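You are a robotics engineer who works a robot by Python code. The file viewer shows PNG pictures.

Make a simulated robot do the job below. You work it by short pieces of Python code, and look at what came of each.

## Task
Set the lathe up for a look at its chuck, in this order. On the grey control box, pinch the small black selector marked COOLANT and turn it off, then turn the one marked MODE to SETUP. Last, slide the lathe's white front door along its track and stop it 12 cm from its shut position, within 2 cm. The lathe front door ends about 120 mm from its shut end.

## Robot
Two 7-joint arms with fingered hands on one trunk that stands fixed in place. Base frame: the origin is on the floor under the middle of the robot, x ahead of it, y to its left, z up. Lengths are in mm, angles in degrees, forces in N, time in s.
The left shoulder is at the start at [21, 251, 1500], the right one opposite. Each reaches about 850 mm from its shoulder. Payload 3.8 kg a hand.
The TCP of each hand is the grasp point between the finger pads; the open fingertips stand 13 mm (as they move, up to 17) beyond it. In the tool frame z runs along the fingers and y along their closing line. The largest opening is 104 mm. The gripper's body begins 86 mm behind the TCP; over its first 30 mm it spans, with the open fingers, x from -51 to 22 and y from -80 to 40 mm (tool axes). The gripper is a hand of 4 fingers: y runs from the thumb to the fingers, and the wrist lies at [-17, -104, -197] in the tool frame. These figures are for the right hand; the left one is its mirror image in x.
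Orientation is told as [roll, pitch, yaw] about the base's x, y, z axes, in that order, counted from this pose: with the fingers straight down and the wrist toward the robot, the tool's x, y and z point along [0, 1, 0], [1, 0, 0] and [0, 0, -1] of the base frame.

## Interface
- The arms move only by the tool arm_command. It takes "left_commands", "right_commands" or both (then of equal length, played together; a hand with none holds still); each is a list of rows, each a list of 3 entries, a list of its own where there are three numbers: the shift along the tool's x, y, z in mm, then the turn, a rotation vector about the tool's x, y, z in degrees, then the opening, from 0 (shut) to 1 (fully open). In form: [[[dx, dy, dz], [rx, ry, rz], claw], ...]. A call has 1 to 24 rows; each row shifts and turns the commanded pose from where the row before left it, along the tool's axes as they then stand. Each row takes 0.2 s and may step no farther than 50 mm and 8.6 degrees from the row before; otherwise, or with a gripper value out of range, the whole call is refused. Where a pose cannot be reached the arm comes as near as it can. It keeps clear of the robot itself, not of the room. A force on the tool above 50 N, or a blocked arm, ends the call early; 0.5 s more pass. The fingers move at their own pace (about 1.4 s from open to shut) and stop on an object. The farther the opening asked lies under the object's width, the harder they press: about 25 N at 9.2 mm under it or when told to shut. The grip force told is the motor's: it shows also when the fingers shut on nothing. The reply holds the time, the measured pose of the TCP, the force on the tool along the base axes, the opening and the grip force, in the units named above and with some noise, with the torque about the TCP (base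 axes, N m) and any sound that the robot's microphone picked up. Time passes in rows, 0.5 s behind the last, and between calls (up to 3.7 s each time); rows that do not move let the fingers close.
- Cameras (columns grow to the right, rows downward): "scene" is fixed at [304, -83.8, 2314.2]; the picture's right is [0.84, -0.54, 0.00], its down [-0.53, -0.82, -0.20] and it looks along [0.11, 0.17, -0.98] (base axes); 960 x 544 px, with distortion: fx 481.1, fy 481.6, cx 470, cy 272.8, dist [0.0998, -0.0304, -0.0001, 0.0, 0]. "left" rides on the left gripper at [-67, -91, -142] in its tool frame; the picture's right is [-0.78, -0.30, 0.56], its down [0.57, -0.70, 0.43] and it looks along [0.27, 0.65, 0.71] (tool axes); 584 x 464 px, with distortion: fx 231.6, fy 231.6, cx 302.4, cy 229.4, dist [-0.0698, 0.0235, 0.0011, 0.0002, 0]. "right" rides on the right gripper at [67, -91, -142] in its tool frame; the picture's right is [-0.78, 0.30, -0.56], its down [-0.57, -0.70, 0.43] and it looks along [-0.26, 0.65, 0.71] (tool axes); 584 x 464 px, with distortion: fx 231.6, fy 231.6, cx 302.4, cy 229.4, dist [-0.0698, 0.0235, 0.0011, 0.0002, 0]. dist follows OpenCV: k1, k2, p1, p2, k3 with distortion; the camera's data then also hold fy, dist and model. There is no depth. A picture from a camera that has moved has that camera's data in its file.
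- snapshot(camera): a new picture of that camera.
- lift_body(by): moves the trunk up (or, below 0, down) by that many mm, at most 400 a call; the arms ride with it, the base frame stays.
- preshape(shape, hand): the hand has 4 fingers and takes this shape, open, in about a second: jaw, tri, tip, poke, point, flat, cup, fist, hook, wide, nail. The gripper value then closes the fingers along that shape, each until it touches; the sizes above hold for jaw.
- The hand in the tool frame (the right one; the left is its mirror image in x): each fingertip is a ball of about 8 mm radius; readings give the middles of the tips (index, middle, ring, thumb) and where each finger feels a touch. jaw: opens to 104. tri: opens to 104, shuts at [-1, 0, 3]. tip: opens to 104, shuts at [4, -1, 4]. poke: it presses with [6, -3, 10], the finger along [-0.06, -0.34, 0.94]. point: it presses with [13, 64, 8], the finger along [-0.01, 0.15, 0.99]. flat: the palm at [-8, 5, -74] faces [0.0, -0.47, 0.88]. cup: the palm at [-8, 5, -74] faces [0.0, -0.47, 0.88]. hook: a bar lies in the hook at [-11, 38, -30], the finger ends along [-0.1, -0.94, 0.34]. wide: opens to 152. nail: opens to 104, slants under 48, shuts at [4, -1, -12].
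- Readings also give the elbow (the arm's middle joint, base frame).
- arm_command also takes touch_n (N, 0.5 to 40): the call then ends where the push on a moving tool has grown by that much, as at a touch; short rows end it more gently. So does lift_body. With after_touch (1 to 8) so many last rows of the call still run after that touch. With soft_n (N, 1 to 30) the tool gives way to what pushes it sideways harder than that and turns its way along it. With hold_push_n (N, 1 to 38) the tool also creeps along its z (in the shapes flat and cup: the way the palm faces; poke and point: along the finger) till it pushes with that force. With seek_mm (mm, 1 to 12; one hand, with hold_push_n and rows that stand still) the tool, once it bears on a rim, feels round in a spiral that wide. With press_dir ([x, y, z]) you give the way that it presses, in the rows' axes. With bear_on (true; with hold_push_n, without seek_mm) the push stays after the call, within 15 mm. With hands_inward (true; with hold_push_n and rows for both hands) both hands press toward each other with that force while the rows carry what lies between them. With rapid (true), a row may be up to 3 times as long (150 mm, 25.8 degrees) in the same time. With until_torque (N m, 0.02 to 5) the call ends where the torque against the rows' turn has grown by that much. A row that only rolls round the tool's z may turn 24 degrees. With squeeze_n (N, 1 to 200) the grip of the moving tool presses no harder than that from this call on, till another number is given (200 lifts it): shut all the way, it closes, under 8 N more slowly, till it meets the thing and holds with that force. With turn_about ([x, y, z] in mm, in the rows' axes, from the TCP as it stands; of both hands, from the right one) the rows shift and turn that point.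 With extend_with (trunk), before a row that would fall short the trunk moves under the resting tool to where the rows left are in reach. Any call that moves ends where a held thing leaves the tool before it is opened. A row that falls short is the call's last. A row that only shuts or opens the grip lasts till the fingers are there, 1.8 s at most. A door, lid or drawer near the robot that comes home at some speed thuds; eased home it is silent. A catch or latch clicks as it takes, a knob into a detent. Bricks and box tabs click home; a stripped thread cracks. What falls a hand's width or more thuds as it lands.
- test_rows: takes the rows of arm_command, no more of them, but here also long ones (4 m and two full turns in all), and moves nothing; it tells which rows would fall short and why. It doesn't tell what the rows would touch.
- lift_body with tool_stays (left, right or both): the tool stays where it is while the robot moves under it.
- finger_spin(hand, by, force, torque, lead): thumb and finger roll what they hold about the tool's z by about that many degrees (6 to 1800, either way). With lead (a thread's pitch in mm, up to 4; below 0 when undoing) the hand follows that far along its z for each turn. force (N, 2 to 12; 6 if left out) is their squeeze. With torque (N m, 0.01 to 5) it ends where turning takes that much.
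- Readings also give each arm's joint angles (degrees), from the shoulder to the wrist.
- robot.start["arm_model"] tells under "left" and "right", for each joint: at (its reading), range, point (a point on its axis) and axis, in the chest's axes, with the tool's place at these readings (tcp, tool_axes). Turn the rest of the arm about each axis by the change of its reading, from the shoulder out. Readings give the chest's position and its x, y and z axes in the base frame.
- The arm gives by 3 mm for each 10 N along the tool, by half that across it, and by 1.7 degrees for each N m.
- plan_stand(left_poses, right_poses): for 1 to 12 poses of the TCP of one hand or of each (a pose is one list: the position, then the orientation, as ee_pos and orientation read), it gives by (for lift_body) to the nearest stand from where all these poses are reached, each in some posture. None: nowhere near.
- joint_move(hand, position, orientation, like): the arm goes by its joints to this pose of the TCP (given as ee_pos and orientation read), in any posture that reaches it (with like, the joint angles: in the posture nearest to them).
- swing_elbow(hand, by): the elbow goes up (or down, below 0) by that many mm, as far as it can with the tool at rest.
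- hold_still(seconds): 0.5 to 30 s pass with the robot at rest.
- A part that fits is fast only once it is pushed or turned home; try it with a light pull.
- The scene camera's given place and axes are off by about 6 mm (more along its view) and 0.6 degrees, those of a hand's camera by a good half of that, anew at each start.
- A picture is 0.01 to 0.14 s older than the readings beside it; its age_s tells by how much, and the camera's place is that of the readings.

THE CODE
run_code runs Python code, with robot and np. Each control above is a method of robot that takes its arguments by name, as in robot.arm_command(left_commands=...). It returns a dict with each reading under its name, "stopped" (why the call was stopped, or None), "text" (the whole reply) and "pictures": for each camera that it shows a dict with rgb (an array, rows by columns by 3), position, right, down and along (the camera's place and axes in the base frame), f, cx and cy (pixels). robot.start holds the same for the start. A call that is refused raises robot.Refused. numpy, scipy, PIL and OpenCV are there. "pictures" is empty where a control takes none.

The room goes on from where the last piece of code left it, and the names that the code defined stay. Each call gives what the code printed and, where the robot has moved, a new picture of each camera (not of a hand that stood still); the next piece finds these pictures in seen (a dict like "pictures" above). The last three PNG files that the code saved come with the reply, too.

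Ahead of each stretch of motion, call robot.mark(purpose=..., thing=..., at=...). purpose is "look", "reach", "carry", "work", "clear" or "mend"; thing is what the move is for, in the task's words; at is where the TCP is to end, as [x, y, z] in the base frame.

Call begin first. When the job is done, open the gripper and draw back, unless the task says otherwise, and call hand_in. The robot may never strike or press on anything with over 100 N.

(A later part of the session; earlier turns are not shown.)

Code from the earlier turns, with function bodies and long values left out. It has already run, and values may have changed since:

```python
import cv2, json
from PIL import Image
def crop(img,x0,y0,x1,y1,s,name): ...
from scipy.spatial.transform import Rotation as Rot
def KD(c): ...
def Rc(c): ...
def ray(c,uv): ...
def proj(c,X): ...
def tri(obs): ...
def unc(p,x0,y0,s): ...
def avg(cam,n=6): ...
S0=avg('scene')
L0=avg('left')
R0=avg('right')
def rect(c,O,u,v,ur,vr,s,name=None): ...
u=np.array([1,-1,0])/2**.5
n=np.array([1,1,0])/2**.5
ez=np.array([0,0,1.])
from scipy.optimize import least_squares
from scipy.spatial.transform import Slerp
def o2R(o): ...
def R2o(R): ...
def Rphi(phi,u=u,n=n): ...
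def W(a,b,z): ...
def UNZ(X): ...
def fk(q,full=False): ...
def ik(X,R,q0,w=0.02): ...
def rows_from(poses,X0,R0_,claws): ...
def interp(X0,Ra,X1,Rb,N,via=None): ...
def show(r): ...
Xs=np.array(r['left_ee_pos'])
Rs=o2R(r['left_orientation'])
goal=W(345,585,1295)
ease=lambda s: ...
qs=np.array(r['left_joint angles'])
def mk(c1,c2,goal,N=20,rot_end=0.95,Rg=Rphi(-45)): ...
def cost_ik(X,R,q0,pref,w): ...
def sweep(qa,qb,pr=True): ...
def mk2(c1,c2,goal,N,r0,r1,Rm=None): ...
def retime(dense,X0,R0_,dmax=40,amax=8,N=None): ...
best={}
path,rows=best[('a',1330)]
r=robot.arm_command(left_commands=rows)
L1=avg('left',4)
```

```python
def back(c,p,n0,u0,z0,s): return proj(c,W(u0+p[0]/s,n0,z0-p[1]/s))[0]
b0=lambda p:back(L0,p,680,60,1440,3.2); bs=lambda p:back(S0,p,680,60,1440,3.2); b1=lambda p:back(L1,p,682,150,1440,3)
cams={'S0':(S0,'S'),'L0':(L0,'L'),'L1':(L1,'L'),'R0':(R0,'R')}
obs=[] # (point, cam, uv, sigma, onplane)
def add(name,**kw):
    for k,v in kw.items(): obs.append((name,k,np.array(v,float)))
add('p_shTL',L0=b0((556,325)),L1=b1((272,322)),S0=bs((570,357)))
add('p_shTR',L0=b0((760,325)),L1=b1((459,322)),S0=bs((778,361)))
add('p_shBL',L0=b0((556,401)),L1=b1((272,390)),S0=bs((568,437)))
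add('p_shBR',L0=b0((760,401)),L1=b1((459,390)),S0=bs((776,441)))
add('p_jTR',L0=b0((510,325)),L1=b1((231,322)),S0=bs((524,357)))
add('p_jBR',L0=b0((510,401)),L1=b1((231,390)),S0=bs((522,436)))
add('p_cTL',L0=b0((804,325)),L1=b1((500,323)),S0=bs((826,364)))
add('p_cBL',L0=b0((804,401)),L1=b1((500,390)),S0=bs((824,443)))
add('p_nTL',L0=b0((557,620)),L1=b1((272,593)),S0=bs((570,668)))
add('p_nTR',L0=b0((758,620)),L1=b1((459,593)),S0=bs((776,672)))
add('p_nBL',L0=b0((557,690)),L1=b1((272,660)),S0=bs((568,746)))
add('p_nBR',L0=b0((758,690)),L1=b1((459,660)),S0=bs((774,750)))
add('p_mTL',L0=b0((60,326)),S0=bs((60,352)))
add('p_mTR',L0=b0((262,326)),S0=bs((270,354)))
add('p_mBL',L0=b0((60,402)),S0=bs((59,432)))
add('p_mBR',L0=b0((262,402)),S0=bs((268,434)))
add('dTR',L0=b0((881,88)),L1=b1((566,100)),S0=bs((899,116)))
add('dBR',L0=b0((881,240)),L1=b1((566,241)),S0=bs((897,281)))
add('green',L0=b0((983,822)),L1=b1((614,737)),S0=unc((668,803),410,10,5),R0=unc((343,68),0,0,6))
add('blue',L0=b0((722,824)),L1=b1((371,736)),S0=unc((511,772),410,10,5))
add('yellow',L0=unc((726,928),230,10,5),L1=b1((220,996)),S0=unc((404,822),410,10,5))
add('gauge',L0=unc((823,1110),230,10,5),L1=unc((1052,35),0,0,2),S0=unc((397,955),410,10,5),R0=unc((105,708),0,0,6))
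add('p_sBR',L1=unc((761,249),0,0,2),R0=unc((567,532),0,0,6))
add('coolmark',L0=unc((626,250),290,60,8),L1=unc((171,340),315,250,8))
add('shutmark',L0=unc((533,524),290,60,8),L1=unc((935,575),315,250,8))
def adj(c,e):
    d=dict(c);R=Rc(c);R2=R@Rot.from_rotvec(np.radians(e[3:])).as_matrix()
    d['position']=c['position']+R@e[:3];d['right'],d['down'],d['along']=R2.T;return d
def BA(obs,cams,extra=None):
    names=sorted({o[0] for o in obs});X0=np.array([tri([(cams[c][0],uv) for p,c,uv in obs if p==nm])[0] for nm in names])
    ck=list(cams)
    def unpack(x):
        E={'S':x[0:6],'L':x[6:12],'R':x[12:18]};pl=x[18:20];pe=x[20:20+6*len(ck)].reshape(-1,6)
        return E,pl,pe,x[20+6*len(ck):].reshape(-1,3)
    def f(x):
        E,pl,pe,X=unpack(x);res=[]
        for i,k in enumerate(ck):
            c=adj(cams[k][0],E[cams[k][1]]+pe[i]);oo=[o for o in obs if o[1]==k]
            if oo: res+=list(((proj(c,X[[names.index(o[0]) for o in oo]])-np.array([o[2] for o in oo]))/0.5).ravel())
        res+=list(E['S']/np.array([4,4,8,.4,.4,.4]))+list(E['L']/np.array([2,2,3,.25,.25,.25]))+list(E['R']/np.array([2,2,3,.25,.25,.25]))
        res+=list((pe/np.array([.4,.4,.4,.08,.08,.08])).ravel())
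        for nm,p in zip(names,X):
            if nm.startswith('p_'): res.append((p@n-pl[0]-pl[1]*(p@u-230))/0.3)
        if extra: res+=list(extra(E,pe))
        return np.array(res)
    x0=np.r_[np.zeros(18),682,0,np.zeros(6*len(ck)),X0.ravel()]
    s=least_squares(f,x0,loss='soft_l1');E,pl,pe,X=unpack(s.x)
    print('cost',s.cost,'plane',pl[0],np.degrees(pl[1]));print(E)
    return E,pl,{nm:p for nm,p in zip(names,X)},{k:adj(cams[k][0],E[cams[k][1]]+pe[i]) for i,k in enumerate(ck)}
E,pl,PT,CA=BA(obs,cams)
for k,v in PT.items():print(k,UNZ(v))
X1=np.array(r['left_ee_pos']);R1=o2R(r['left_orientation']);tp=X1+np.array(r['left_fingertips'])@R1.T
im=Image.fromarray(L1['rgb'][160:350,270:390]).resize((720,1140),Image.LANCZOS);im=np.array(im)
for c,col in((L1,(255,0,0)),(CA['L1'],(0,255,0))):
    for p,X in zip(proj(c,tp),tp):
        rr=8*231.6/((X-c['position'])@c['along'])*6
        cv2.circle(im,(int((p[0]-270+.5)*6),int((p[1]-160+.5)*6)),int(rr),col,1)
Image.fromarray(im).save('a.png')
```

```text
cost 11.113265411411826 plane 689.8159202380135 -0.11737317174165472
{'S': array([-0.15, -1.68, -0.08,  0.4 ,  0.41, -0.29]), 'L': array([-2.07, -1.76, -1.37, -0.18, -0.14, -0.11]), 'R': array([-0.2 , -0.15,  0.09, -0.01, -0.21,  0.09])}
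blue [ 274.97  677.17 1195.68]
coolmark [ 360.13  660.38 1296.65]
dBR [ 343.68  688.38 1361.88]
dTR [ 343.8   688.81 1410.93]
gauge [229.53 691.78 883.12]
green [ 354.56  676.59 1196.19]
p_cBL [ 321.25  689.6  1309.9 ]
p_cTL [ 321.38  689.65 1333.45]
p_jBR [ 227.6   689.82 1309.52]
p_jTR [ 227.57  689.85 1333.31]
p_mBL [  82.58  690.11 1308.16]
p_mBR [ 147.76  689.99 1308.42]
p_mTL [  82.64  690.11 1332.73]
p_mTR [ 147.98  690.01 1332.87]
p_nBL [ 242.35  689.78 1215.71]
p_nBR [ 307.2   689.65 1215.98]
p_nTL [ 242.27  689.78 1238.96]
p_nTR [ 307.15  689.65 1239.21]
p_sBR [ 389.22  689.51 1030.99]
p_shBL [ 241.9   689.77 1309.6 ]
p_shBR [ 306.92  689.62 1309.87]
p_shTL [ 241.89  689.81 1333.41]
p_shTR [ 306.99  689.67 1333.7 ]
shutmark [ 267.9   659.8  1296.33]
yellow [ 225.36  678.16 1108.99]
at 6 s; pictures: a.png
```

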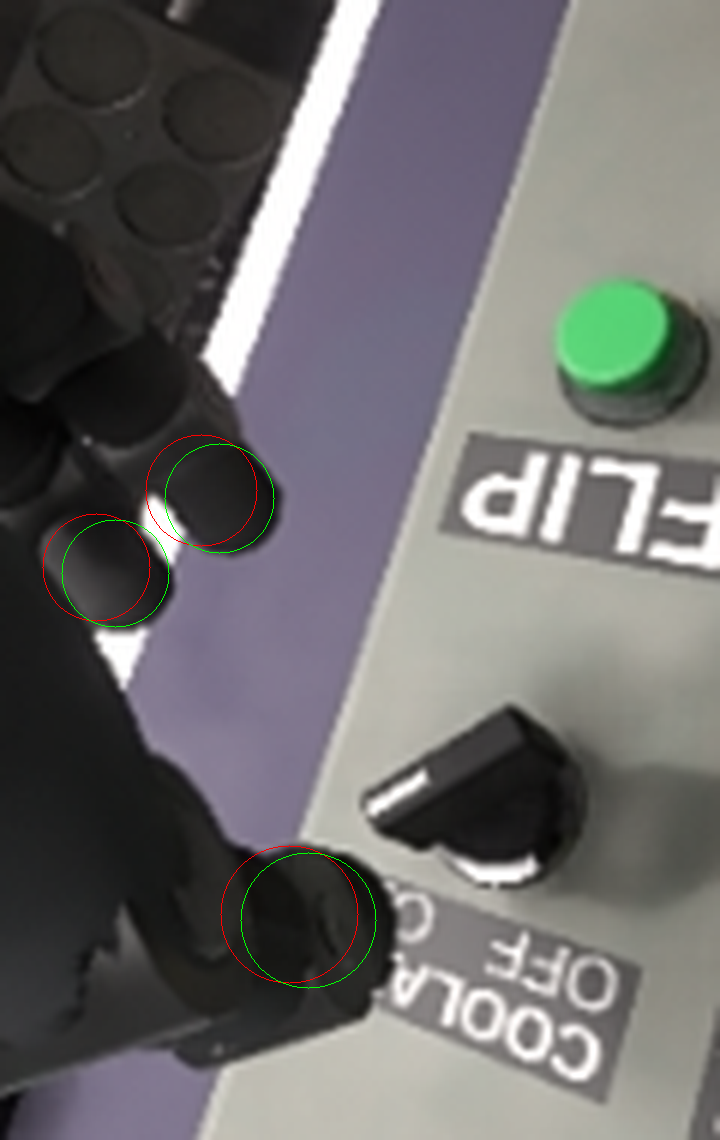

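```python
def hit(c,uv,n0):
    o,d=ray(c,uv);return o+d*(n0-o@n)/(d@n)
for p in [(120,352),(143,385),(320,220),(350,250),(135,362),(208,316)]:
    print(p,UNZ(hit(CA['L1'],unc(p,315,250,8),660)))
for p in [(767,380),(822,343),(1012,622),(955,660)]:
    print(p,UNZ(hit(CA['L1'],unc(p,315,250,8),660)))
def grid(im,ur,vr,s,step=10):
    im=im.copy()
    for a in np.arange(np.ceil(ur[0]/step)*step,ur[1],step):
        x=int((a-ur[0])*s);cv2.line(im,(x,0),(x,im.shape[0]),(255,255,0),1);cv2.putText(im,'%d'%a,(x+2,12),0,.4,(255,0,0),1)
    for b in np.arange(np.ceil(vr[0]/step)*step,vr[1],step):
        y=int((vr[1]-b)*s);cv2.line(im,(0,y),(im.shape[1],y),(255,255,0),1);cv2.putText(im,'%d'%b,(2,y-2),0,.4,(255,0,0),1)
    return im
def gam(im,g=0.6): return (255*(im/255.)**g).astype(np.uint8)
ims=[grid(gam(rect(CA['L1'],n0*n,u,ez,(250,385),(1262,1320),8)),(250,385),(1262,1320),8) for n0 in(660,688)]
Image.fromarray(np.vstack(ims)).save('a.png')
Image.fromarray(gam(L0['rgb'][80:115,345:380])).resize((840,840),Image.BICUBIC).save('b.png')
c=np.array([354,1290.]);d=np.array([1,1])/2**.5;e_=np.array([-1,1])/2**.5
for nn in(660,670,675,680,690):
    print(nn,[(proj(CA['L0'],W(*(lambda p:(p[0],nn,p[1]))(c+d*s_*17+e_*4)))[0]-[345,80]+.5)*24 for s_ in(1,-1)])
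```

```text
(120, 352) [ 366.76  660.   1300.32]
(143, 385) [ 361.92  660.   1303.44]
(320, 220) [ 344.63  660.   1276.47]
(350, 250) [ 339.48  660.   1279.25]
(135, 362) [ 364.12  660.   1300.94]
(208, 316) [ 355.89  660.   1292.38]
(767, 380) [ 287.85  660.   1281.57]
(822, 343) [ 283.22  660.   1276.12]
(1012, 622) [ 260.51  660.   1298.57]
(955, 660) [ 264.7   660.   1303.81]
660 [array([537.42, 158.12]), array([570.79, 593.25])]
670 [array([427.98, 192.33]), array([462.93, 621.13])]
675 [array([374.32, 209.14]), array([410.02, 634.84])]
680 [array([321.34, 225.75]), array([357.78, 648.4 ])]
690 [array([217.41, 258.41]), array([255.22, 675.08])]
at 6 s; pictures: a.png, b.png
```

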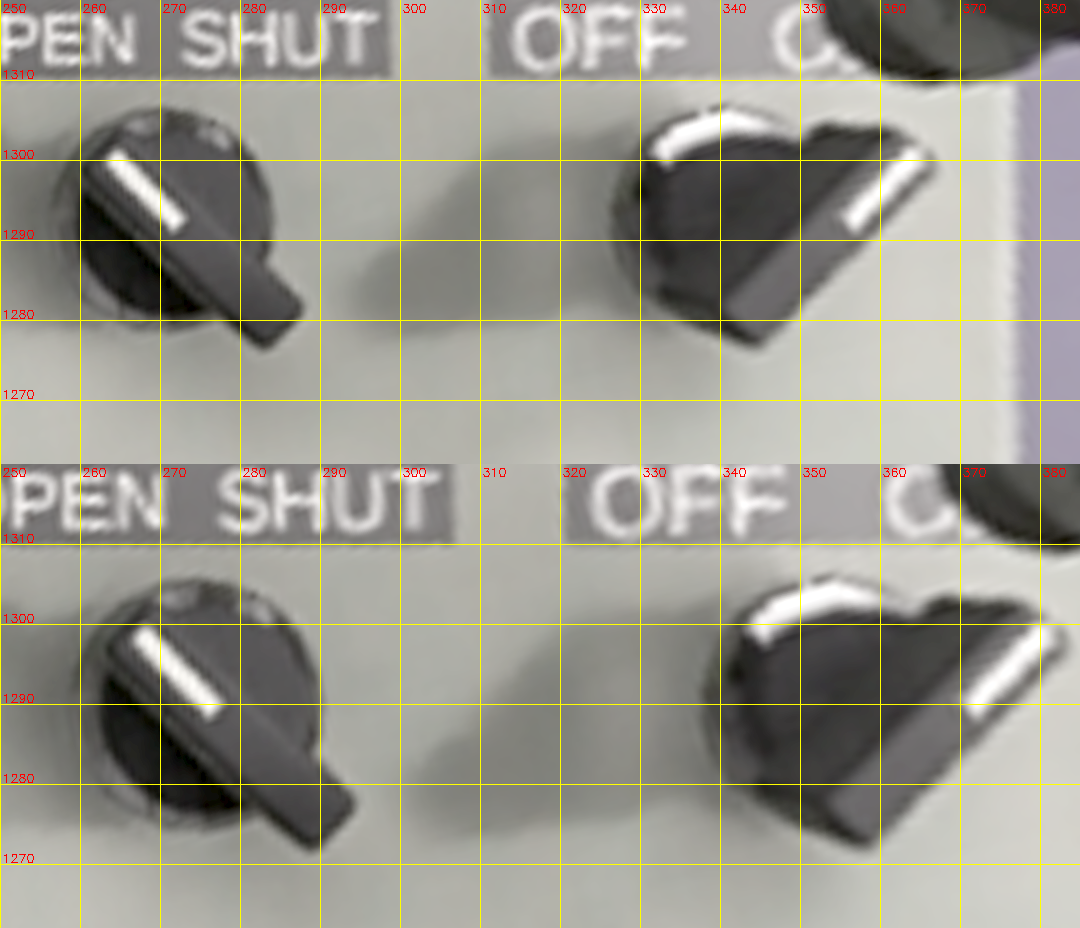

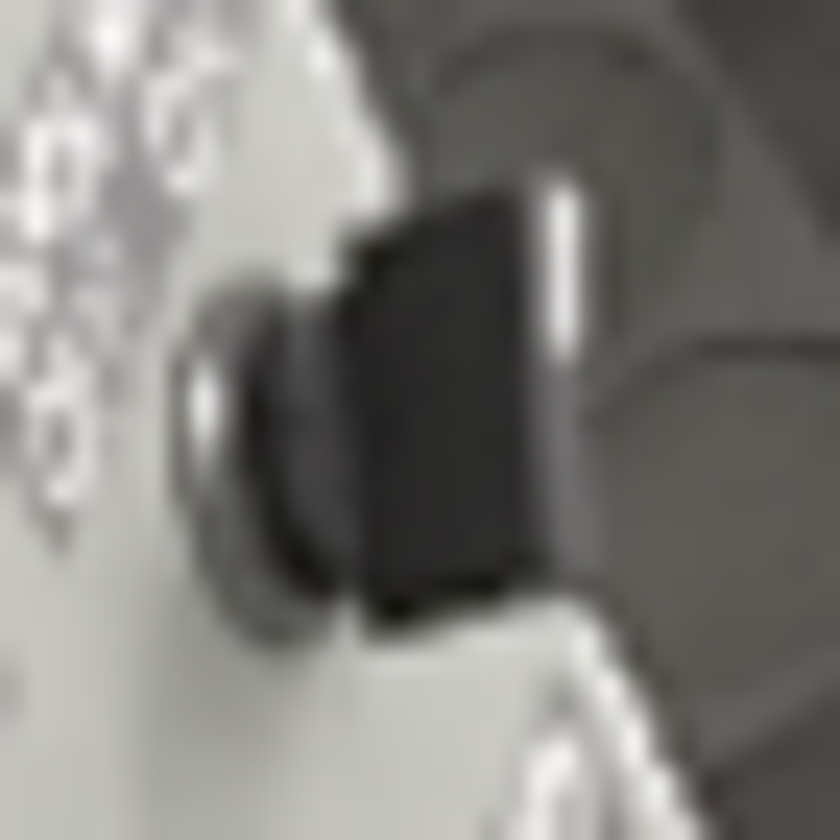

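```python
def pose(r): return np.array(r['left_ee_pos']),o2R(r['left_orientation'])
X1,R1=pose(r)
KC=W(353.3,664,1290)
pre=KC-35*n
path=[]
for s in (0.18,0.42,0.64,0.82,0.94,1.0):
    x=(1-s)**2*X1+2*s*(1-s)*pre+s*s*KC
    path.append((x,Slerp([0,1],Rot.from_matrix([R1,Rphi(-45)]))(min(1,2*s)).as_matrix()))
rows=rows_from(path,X1,R1,0.3)
print(robot.test_rows(left_commands=rows+[[[0,0,0],[0,0,-45],0.3],[[0,0,0],[0,0,-45],0.3]])['text'])
print('phi after -90 about z', (Rphi(-45)@Rot.from_rotvec([0,0,-np.pi/2]).as_matrix()-Rphi(45)).round(3))
robot.mark(purpose='reach',thing='COOLANT selector',at=KC.tolist())
r=robot.arm_command(left_commands=rows);show(r)
L2=avg('left',4)
crop(gam(L2['rgb'],0.6),250,200,400,350,7,'a.png')
```

```text
every row is in reach
left fingertips at the last pose, as now bent (base frame): [[741.0, 204.0, 1305.0], [731.0, 214.0, 1319.0], [663.0, 201.0, 1307.0], [706.0, 238.0, 1269.0]]
phi after -90 about z [[ 0.  0.  0.]
 [ 0.  0.  0.]
 [ 0. -0.  0.]]
stopped None | t 8.2 | UNZ [ 351.86  663.27 1290.3 ] phi -45.0 zaxis [ 0.31 57.3   0.21]
time: 8.2
left_ee_pos: [717.8, 220.2, 1290.3]
left_orientation: [90.3, 45.0, -45.1]
left_ft_force: [-0.2, 0.0, -0.1]
left_wrist_torque: [0.02, 0.01, 0.02]
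left_width: 31.9
left_gripper_force: 0.0
left_shape: tri
left_fingertips: [[-8.5, 23.9, 4.0], [10.6, 23.3, 3.9], [29.3, -7.1, -54.0], [0.1, -24.0, 2.2]]
left_joint angles: [70.1, 20.1, -78.4, 71.2, 7.0, -67.6, -47.3]
left_elbow: [317.0, 333.0, 1398.7]
right_ee_pos: [383.7, -342.4, 1446.9]
right_orientation: [0.1, 0.1, 0.0]
right_ft_force: [-0.2, 0.5, 0.1]
right_wrist_torque: [0.01, 0.0, -0.03]
right_width: 103.8
right_gripper_force: 0.1
right_shape: jaw
right_fingertips: [[11.8, 58.8, 3.1], [-11.1, 61.1, 3.7], [-34.7, 58.3, 0.0], [-0.2, -60.9, 0.8]]
right_joint angles: [80.8, 78.9, -47.4, 130.7, -98.1, 92.8, -131.5]
right_elbow: [107.1, -561.7, 1503.6]
left joints allow a turn about the tool's z of: [50.0, -110.0]
trunk travel left (down, up): [-650.0, 106.0]
chest position: [5.1, -1.9, 1499.0]
chest axes: [[1.0, 0.0, -0.0052], [0.0, 1.0, 0.0009], [0.0052, -0.0009, 1.0]]
at 8 s; pictures: scene, left, a.png
```

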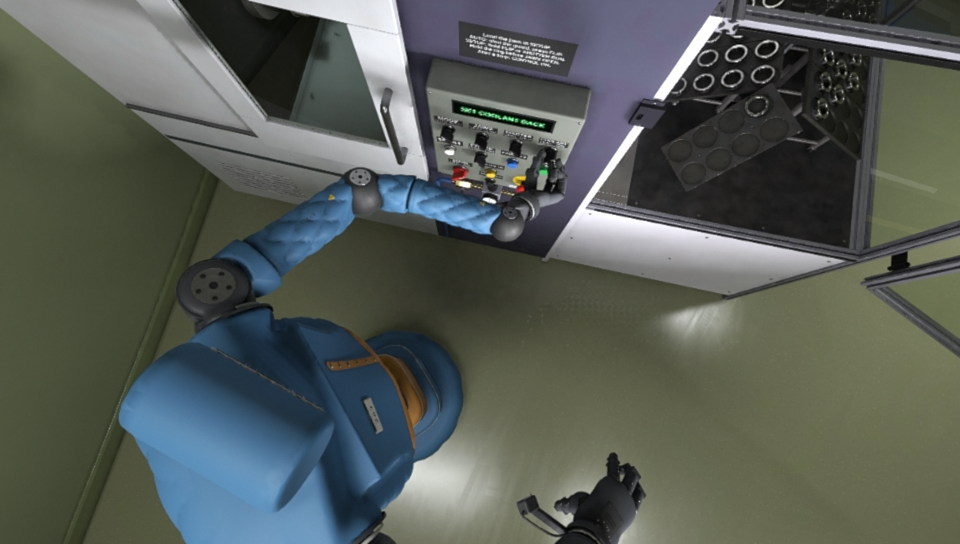

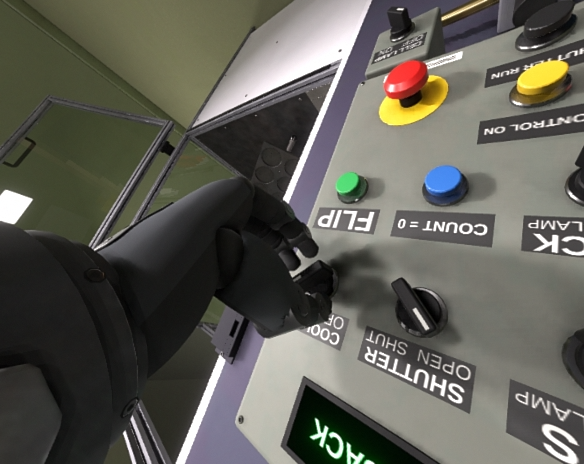

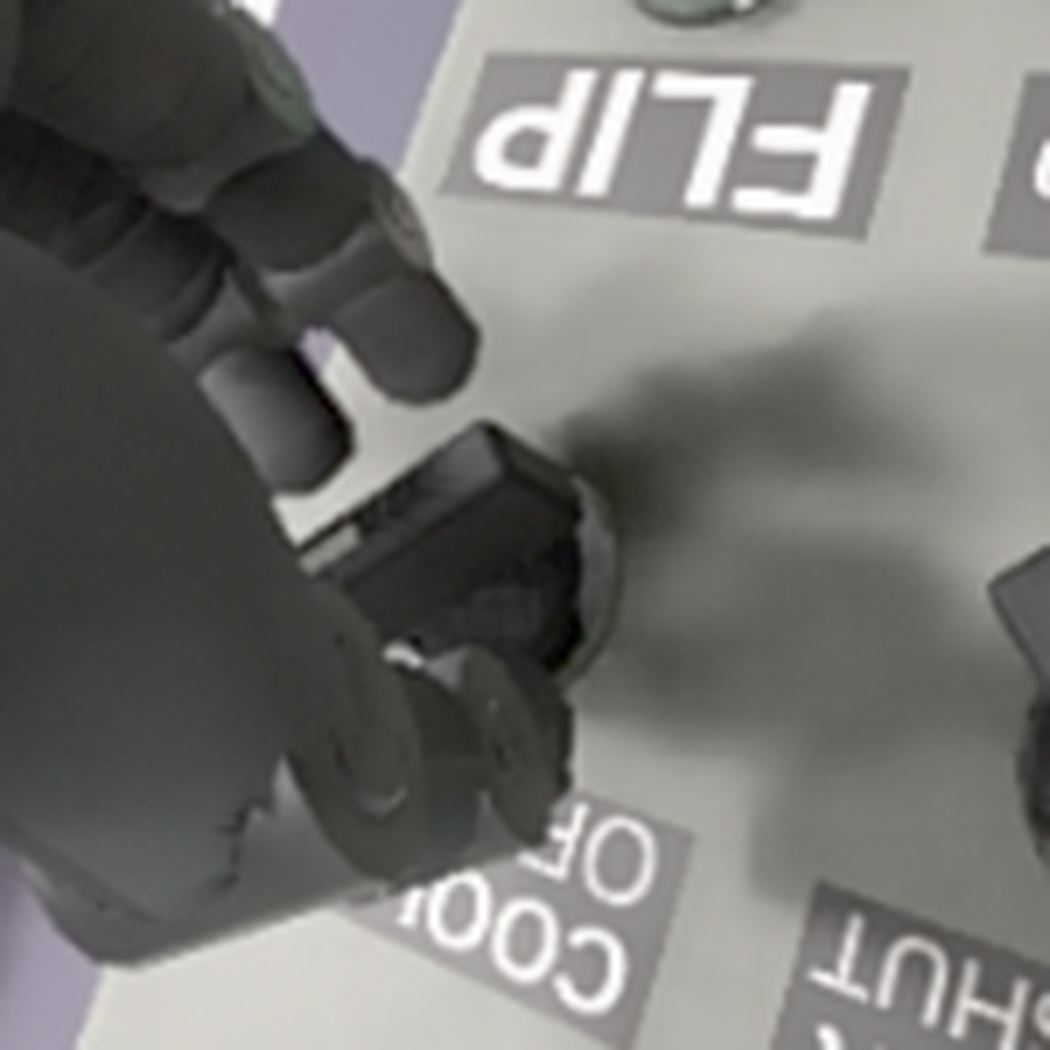

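```python
c2=adj(L2,E['L'])
im=grid(gam(rect(c2,690*n,u,ez,(225,400),(1200,1345),6),0.8),(225,400),(1200,1345),6)
Image.fromarray(im).save('a.png')
for p in [(483,422),(505,468)]: print(UNZ(hit(c2,unc(p,250,200,7),660.5)))
for p in [(692,833),(818,885),(868,240),(912,68),(440,192),(483,54),(982,250)]: print(UNZ(hit(c2,unc(p,250,200,7),690)))
```

```text
[ 343.24  660.5  1276.3 ]
[ 338.57  660.5  1280.62]
[ 320.44  690.   1309.32]
[ 305.58  690.   1309.73]
[ 319.9   690.   1238.59]
[ 320.39  690.   1215.3 ]
[ 385.06  690.   1238.56]
[ 386.39  690.   1215.87]
[ 306.21  690.   1238.25]
at 8 s; pictures: a.png
```

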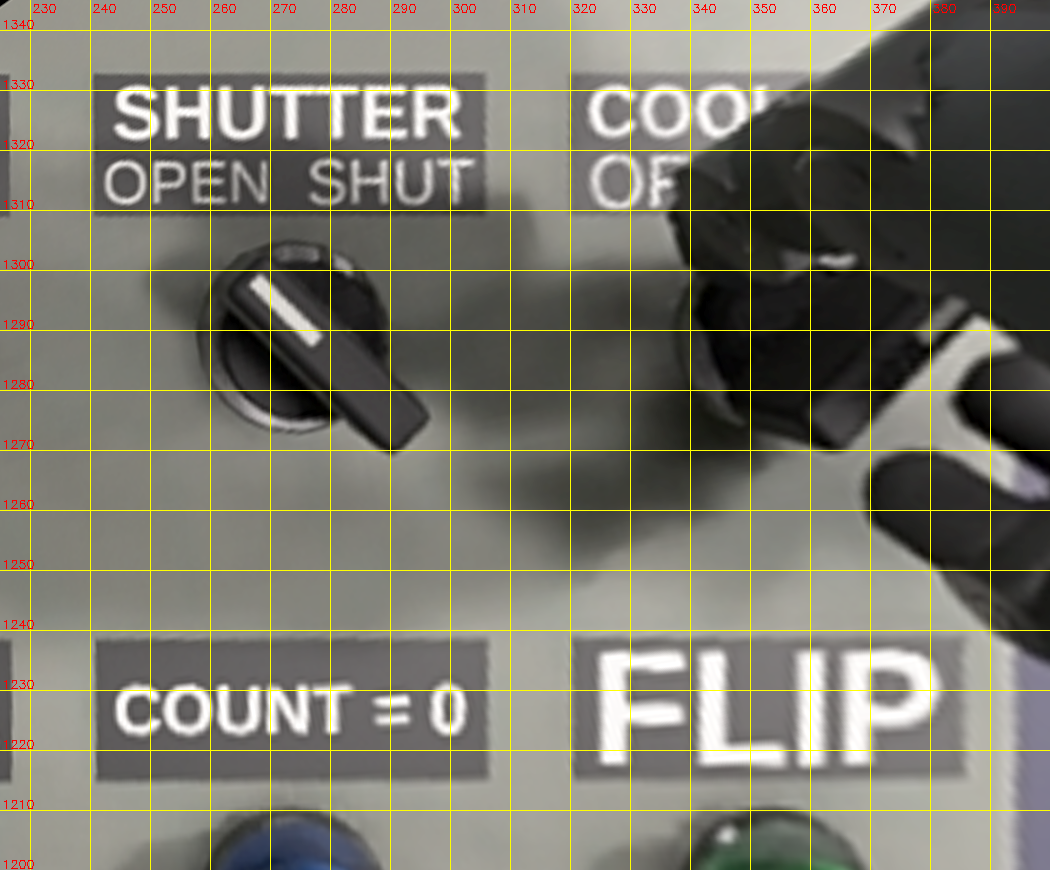

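```python
X2,R2=pose(r)
d=R2.T@W(0.8,0.7,-0.7)
robot.mark(purpose='work',thing='COOLANT selector',at=W(352.7,664,1289.6).tolist())
r=robot.arm_command(left_commands=[[d.tolist(),[0,0,0],0.15],[[0,0,0],[0,0,0],0.0]],squeeze_n=20);show(r)
crop(gam(r['pictures']['left']['rgb'],0.6),250,200,400,350,7,'a.png')
```

```text
stopped None | t 10.1 | UNZ [ 352.56  663.97 1290.  ] phi -45.2 zaxis [ 0.31 57.3   0.21]
time: 10.1
left_ee_pos: [718.8, 220.2, 1290.0]
left_orientation: [90.3, 45.2, -45.1]
left_ft_force: [0.9, 0.6, 0.5]
left_wrist_torque: [-0.01, 0.0, -0.03]
left_width: 6.8
left_gripper_force: 20.2
left_shape: tri
left_fingertips: [[-8.0, 11.9, 4.1], [11.0, 12.1, 3.6], [29.3, -7.1, -54.0], [0.2, -10.7, 3.1]]
left_touch: [[-7.7, 6.5, 3.2], [11.5, 5.6, 4.8], -, [0.3, -2.9, 2.4]]
left_joint angles: [70.2, 19.9, -78.4, 70.5, 7.2, -67.2, -47.5]
left_elbow: [318.2, 334.0, 1395.9]
right_ee_pos: [383.4, -342.5, 1447.0]
right_orientation: [0.1, 0.1, 0.0]
right_ft_force: [-0.3, -0.5, 0.0]
right_wrist_torque: [-0.01, -0.03, 0.02]
right_width: 103.8
right_gripper_force: 0.1
right_shape: jaw
right_fingertips: [[11.8, 58.8, 3.1], [-11.1, 61.1, 3.7], [-34.7, 58.3, 0.0], [-0.2, -60.9, 0.8]]
right_joint angles: [80.8, 78.9, -47.4, 130.7, -98.1, 92.8, -131.5]
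right_elbow: [107.1, -561.7, 1503.6]
left joints allow a turn about the tool's z of: [50.0, -110.0]
trunk travel left (down, up): [-650.0, 106.0]
chest position: [4.8, -2.0, 1499.1]
chest axes: [[1.0, 0.0001, -0.005], [-0.0001, 1.0, 0.0009], [0.005, -0.0009, 1.0]]
Traceback (most recent call last):
  File "code18", line 6, in <module>
    crop(gam(r['pictures']['left']['rgb'],0.6),250,200,400,350,7,'a.png')
             ~~~~~~~~~~~~~^^^^^^^^
KeyError: 'left'
at 10 s; pictures: scene, left
```

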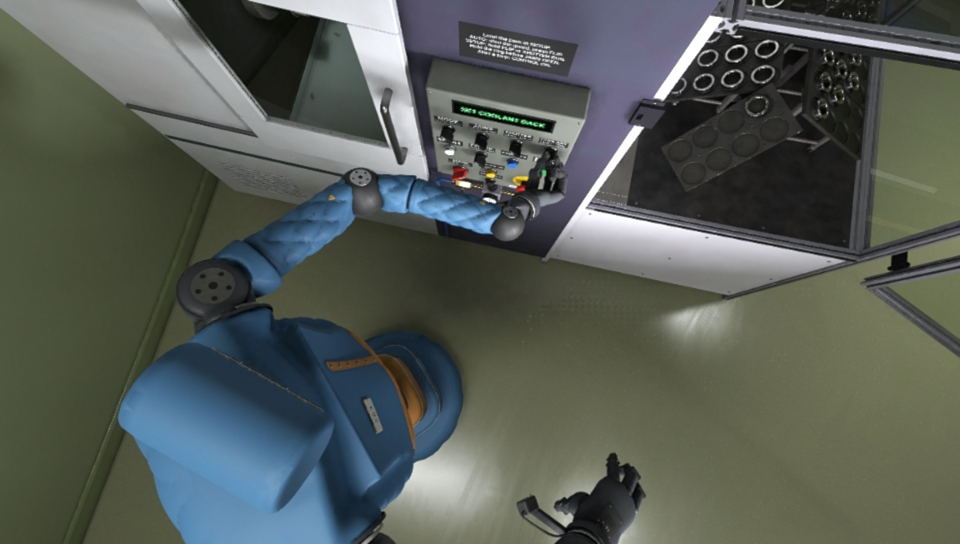

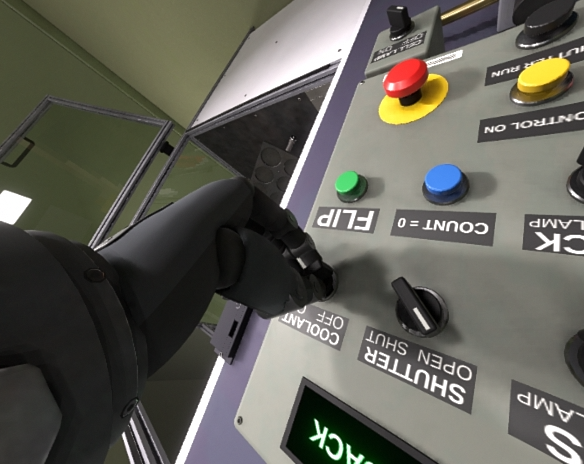

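```python
robot.mark(purpose='work',thing='COOLANT selector',at=W(352.7,664,1289.6).tolist())
rows=[[[0,0,0],[0,0,-a],0.0] for a in [5]+[8]*10+[5]]
r=robot.arm_command(left_commands=rows,until_torque=0.7);show(r)
L3=avg('left',3)
crop(gam(L3['rgb'],0.6),230,170,430,370,5,'a.png')
S=avg('scene',3);crop(S['rgb'],410,60,610,230,5,'b.png')
```

```text
stopped None | t 13.5 | UNZ [ 353.91  665.6  1288.9 ] phi 44.5 zaxis [ 0.33 57.3   0.07]
time: 13.5
left_ee_pos: [720.9, 220.4, 1288.9]
left_orientation: [90.1, -44.5, -45.4]
left_ft_force: [1.5, -1.4, -0.1]
left_wrist_torque: [0.03, 0.01, -0.01]
left_width: 6.8
left_gripper_force: 20.2
left_shape: tri
left_fingertips: [[-8.2, 11.5, 2.6], [10.6, 10.0, 2.7], [30.6, -5.3, -64.1], [0.2, -8.5, 2.4]]
left_touch: [[-7.6, 5.5, 2.5], [11.3, 4.9, 3.1], -, [0.3, -3.6, 2.0]]
left_joint angles: [50.3, 14.0, -65.1, 56.4, -74.4, -63.9, 66.0]
left_elbow: [271.3, 302.7, 1300.5]
right_ee_pos: [384.5, -344.6, 1446.8]
right_orientation: [0.1, 0.2, 0.0]
right_ft_force: [0.8, 0.0, 0.2]
right_wrist_torque: [-0.04, 0.01, -0.01]
right_width: 103.8
right_gripper_force: 0.0
right_shape: jaw
right_fingertips: [[11.8, 58.8, 3.1], [-11.1, 61.1, 3.7], [-34.7, 58.3, 0.0], [-0.2, -60.9, 0.8]]
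right_joint angles: [80.6, 79.1, -47.4, 130.9, -98.2, 92.5, -131.5]
right_elbow: [103.8, -566.9, 1506.4]
left joints allow a turn about the tool's z of: [140.0, -20.0]
trunk travel left (down, up): [-650.0, 106.0]
chest position: [6.3, -2.3, 1499.7]
chest axes: [[1.0, 0.0, -0.0058], [0.0, 1.0, 0.0009], [0.0058, -0.0009, 1.0]]
heard: click
at 14 s; pictures: scene, left, a.png, b.png
```

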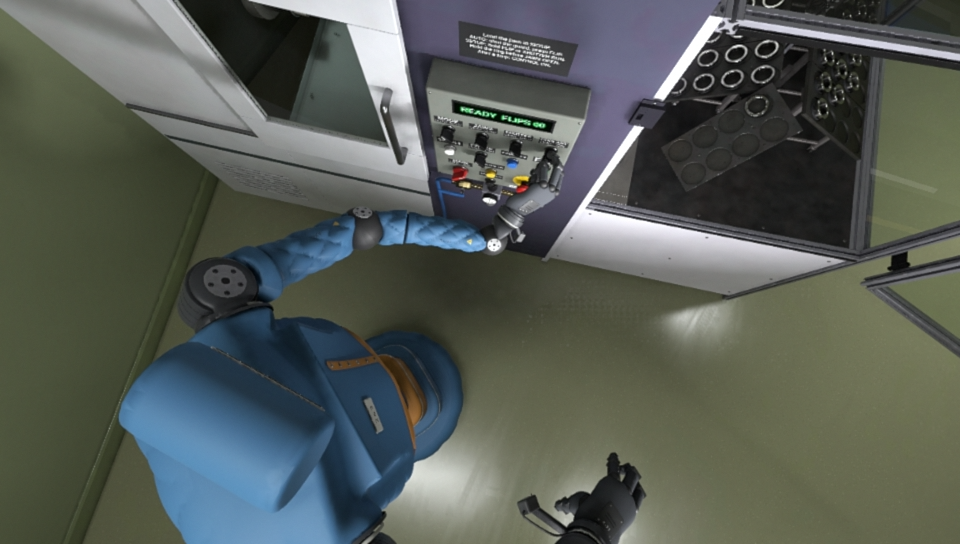

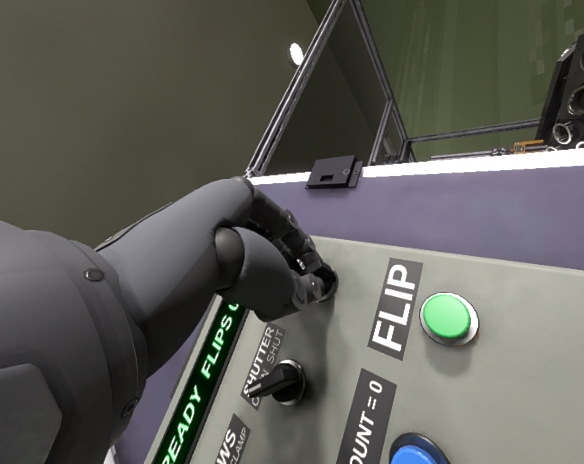

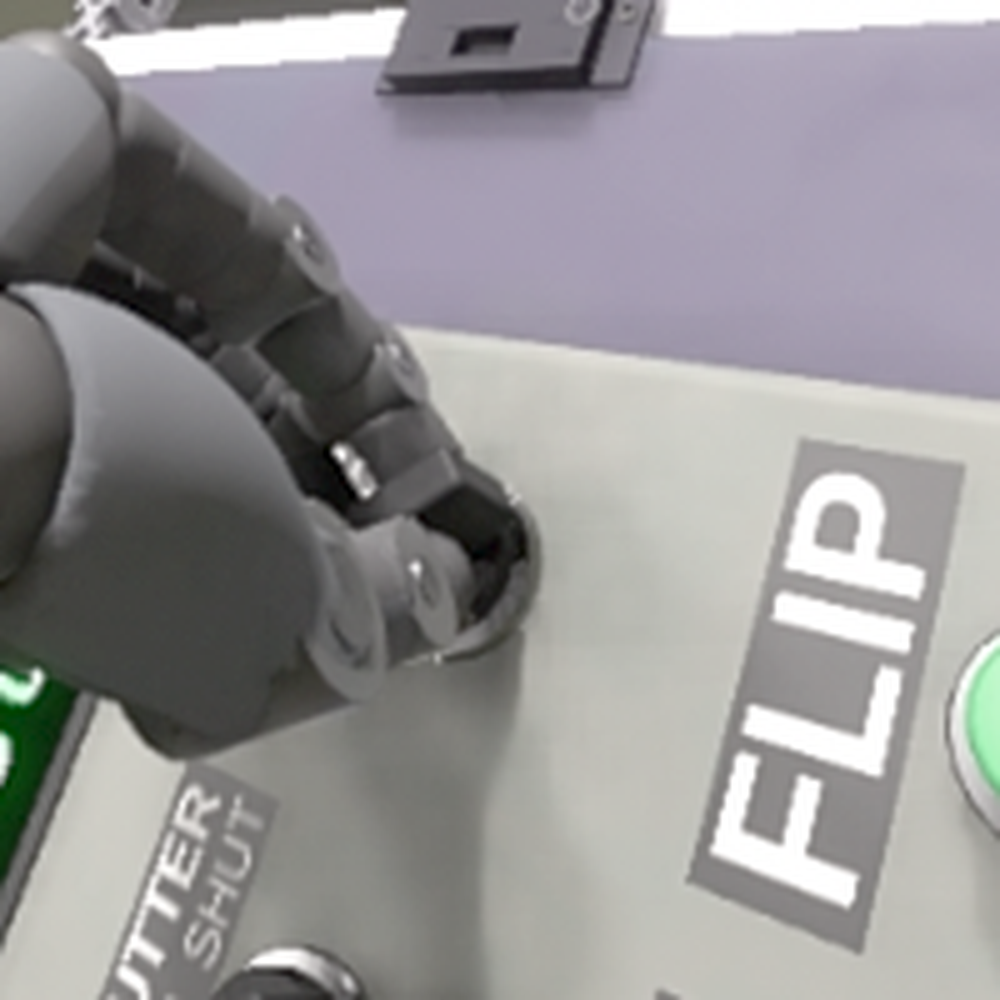

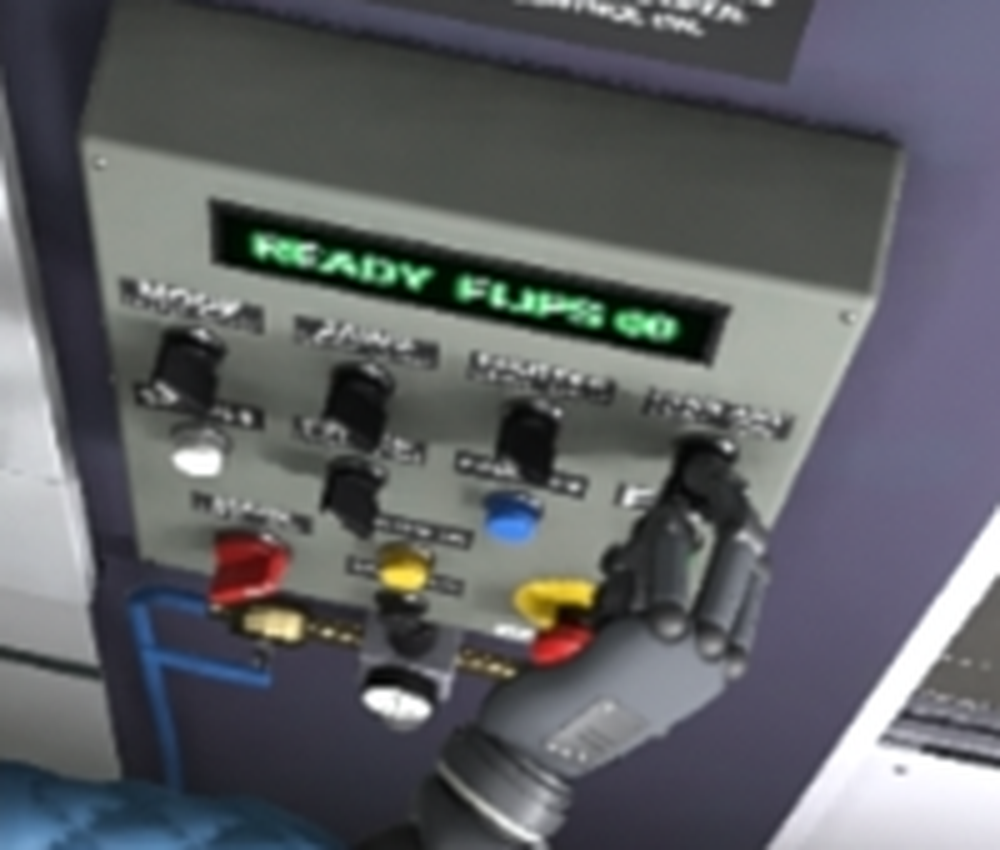

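```python
X3,R3=pose(r)
KM=W(114.5,664,1289.3)
# let go and draw straight back, then arc across to MODE
a=X3-32*n
g=KM-42*n
path=[(X3,R3),(X3-10*n,R3),(a,R3)]
c1=a-32*n;c2=g-25*n
dense=[((1-s)**3*a+3*s*(1-s)**2*c1+3*s*s*(1-s)*c2+s**3*g,Slerp([0,1],Rot.from_matrix([R3,Rphi(45)]))(s).as_matrix()) for s in np.arange(1,101)/100]
tr=retime(dense,a,R3,10,8)
idx=np.unique(np.round(np.array([.07,.18,.32,.47,.62,.76,.88,.96,1])*len(tr)).astype(int)-1)
path+= [tr[i] for i in idx]
rows=rows_from(path,X3,R3,0.3)
print([round(np.linalg.norm(x[0])) for x in rows]);print([UNZ(p[0]).round() for p in path])
t=robot.test_rows(left_commands=rows);print(t['text'])
t2=robot.test_rows(left_commands=rows+[[[0,0,42],[0,0,0],0.3]]+[[[0,0,0],[0,0,22.5],0.3]]*4+[[[0,0,-45],[0,0,0],0.3]]);print(t2['text'])
if 'every row is in reach' in t['text'] and 'every row is in reach' in t2['text']:
    robot.mark(purpose='clear',thing='COOLANT selector',at=a.tolist())
    r=robot.arm_command(left_commands=rows[:1])
    print(r['left_width'],r['stopped'])
    robot.mark(purpose='reach',thing='MODE selector',at=KM.tolist())
    r=robot.arm_command(left_commands=rows[1:]);show(r)
    L4=avg('left',4);c4=adj(L4,E['L'])
    Image.fromarray(L4['rgb']).resize((1168,928),Image.LANCZOS).save('a.png')
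    Image.fromarray(grid(gam(rect(c4,690*n,u,ez,(55,240),(1200,1345),6),0.8),(55,240),(1200,1345),6)).save('b.png')
    Image.fromarray(grid(gam(rect(c4,660.5*n,u,ez,(55,400),(1250,1330),4),0.7),(55,400),(1250,1330),4)).save('c.png')
```

```text
[0, 10, 22, 18, 29, 29, 39, 39, 39, 29, 19, 9]
[array([ 354.,  666., 1289.]), array([ 354.,  656., 1289.]), array([ 354.,  634., 1289.]), array([ 340.,  621., 1289.]), array([ 312.,  614., 1289.]), array([ 284.,  610., 1289.]), array([ 245.,  607., 1289.]), array([ 207.,  606., 1289.]), array([ 168.,  607., 1289.]), array([ 140.,  611., 1289.]), array([ 121.,  616., 1289.]), array([ 114.,  622., 1289.])]
every row is in reach
left fingertips at the last pose, as now bent (base frame): [[532.0, 351.0, 1291.0], [522.0, 361.0, 1305.0], [457.0, 331.0, 1307.0], [517.0, 364.0, 1283.0]]
every row is in reach
left fingertips at the last pose, as now bent (base frame): [[522.0, 357.0, 1276.0], [531.0, 347.0, 1289.0], [485.0, 299.0, 1314.0], [515.0, 362.0, 1296.0]]
32.5 None
stopped None | t 18.2 | UNZ [ 113.14  620.7  1288.3 ] phi 45.1 zaxis [-0.1 57.3 -0. ]
time: 18.2
left_ee_pos: [518.9, 358.9, 1288.3]
left_orientation: [90.0, -45.1, -44.9]
left_ft_force: [0.1, 0.1, -0.3]
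left_wrist_torque: [0.01, 0.0, -0.03]
left_width: 32.5
left_gripper_force: 0.1
left_shape: tri
left_fingertips: [[-9.2, 23.6, 3.2], [11.5, 22.9, 3.9], [30.5, -6.8, -53.6], [-0.4, -24.9, 2.8]]
left_joint angles: [27.1, 53.8, -63.9, 110.3, -71.7, -78.6, 59.8]
left_elbow: [129.1, 493.5, 1317.5]
right_ee_pos: [382.5, -342.5, 1446.8]
right_orientation: [0.0, 0.1, 0.0]
right_ft_force: [0.2, -0.3, -1.5]
right_wrist_torque: [0.0, 0.02, -0.01]
right_width: 103.8
right_gripper_force: 0.1
right_shape: jaw
right_fingertips: [[11.8, 58.8, 3.1], [-11.1, 61.1, 3.7], [-34.7, 58.3, 0.0], [-0.2, -60.9, 0.8]]
right_joint angles: [80.5, 78.9, -47.6, 130.7, -98.4, 92.5, -131.6]
right_elbow: [104.9, -562.1, 1507.0]
left joints allow a turn about the tool's z of: [220.0, -150.0]
trunk travel left (down, up): [-650.0, 106.0]
chest position: [3.6, 0.4, 1501.4]
chest axes: [[1.0, 0.0001, -0.0043], [-0.0001, 1.0, 0.0002], [0.0043, -0.0002, 1.0]]
at 18 s; pictures: scene, left, a.png, b.png, c.png
```

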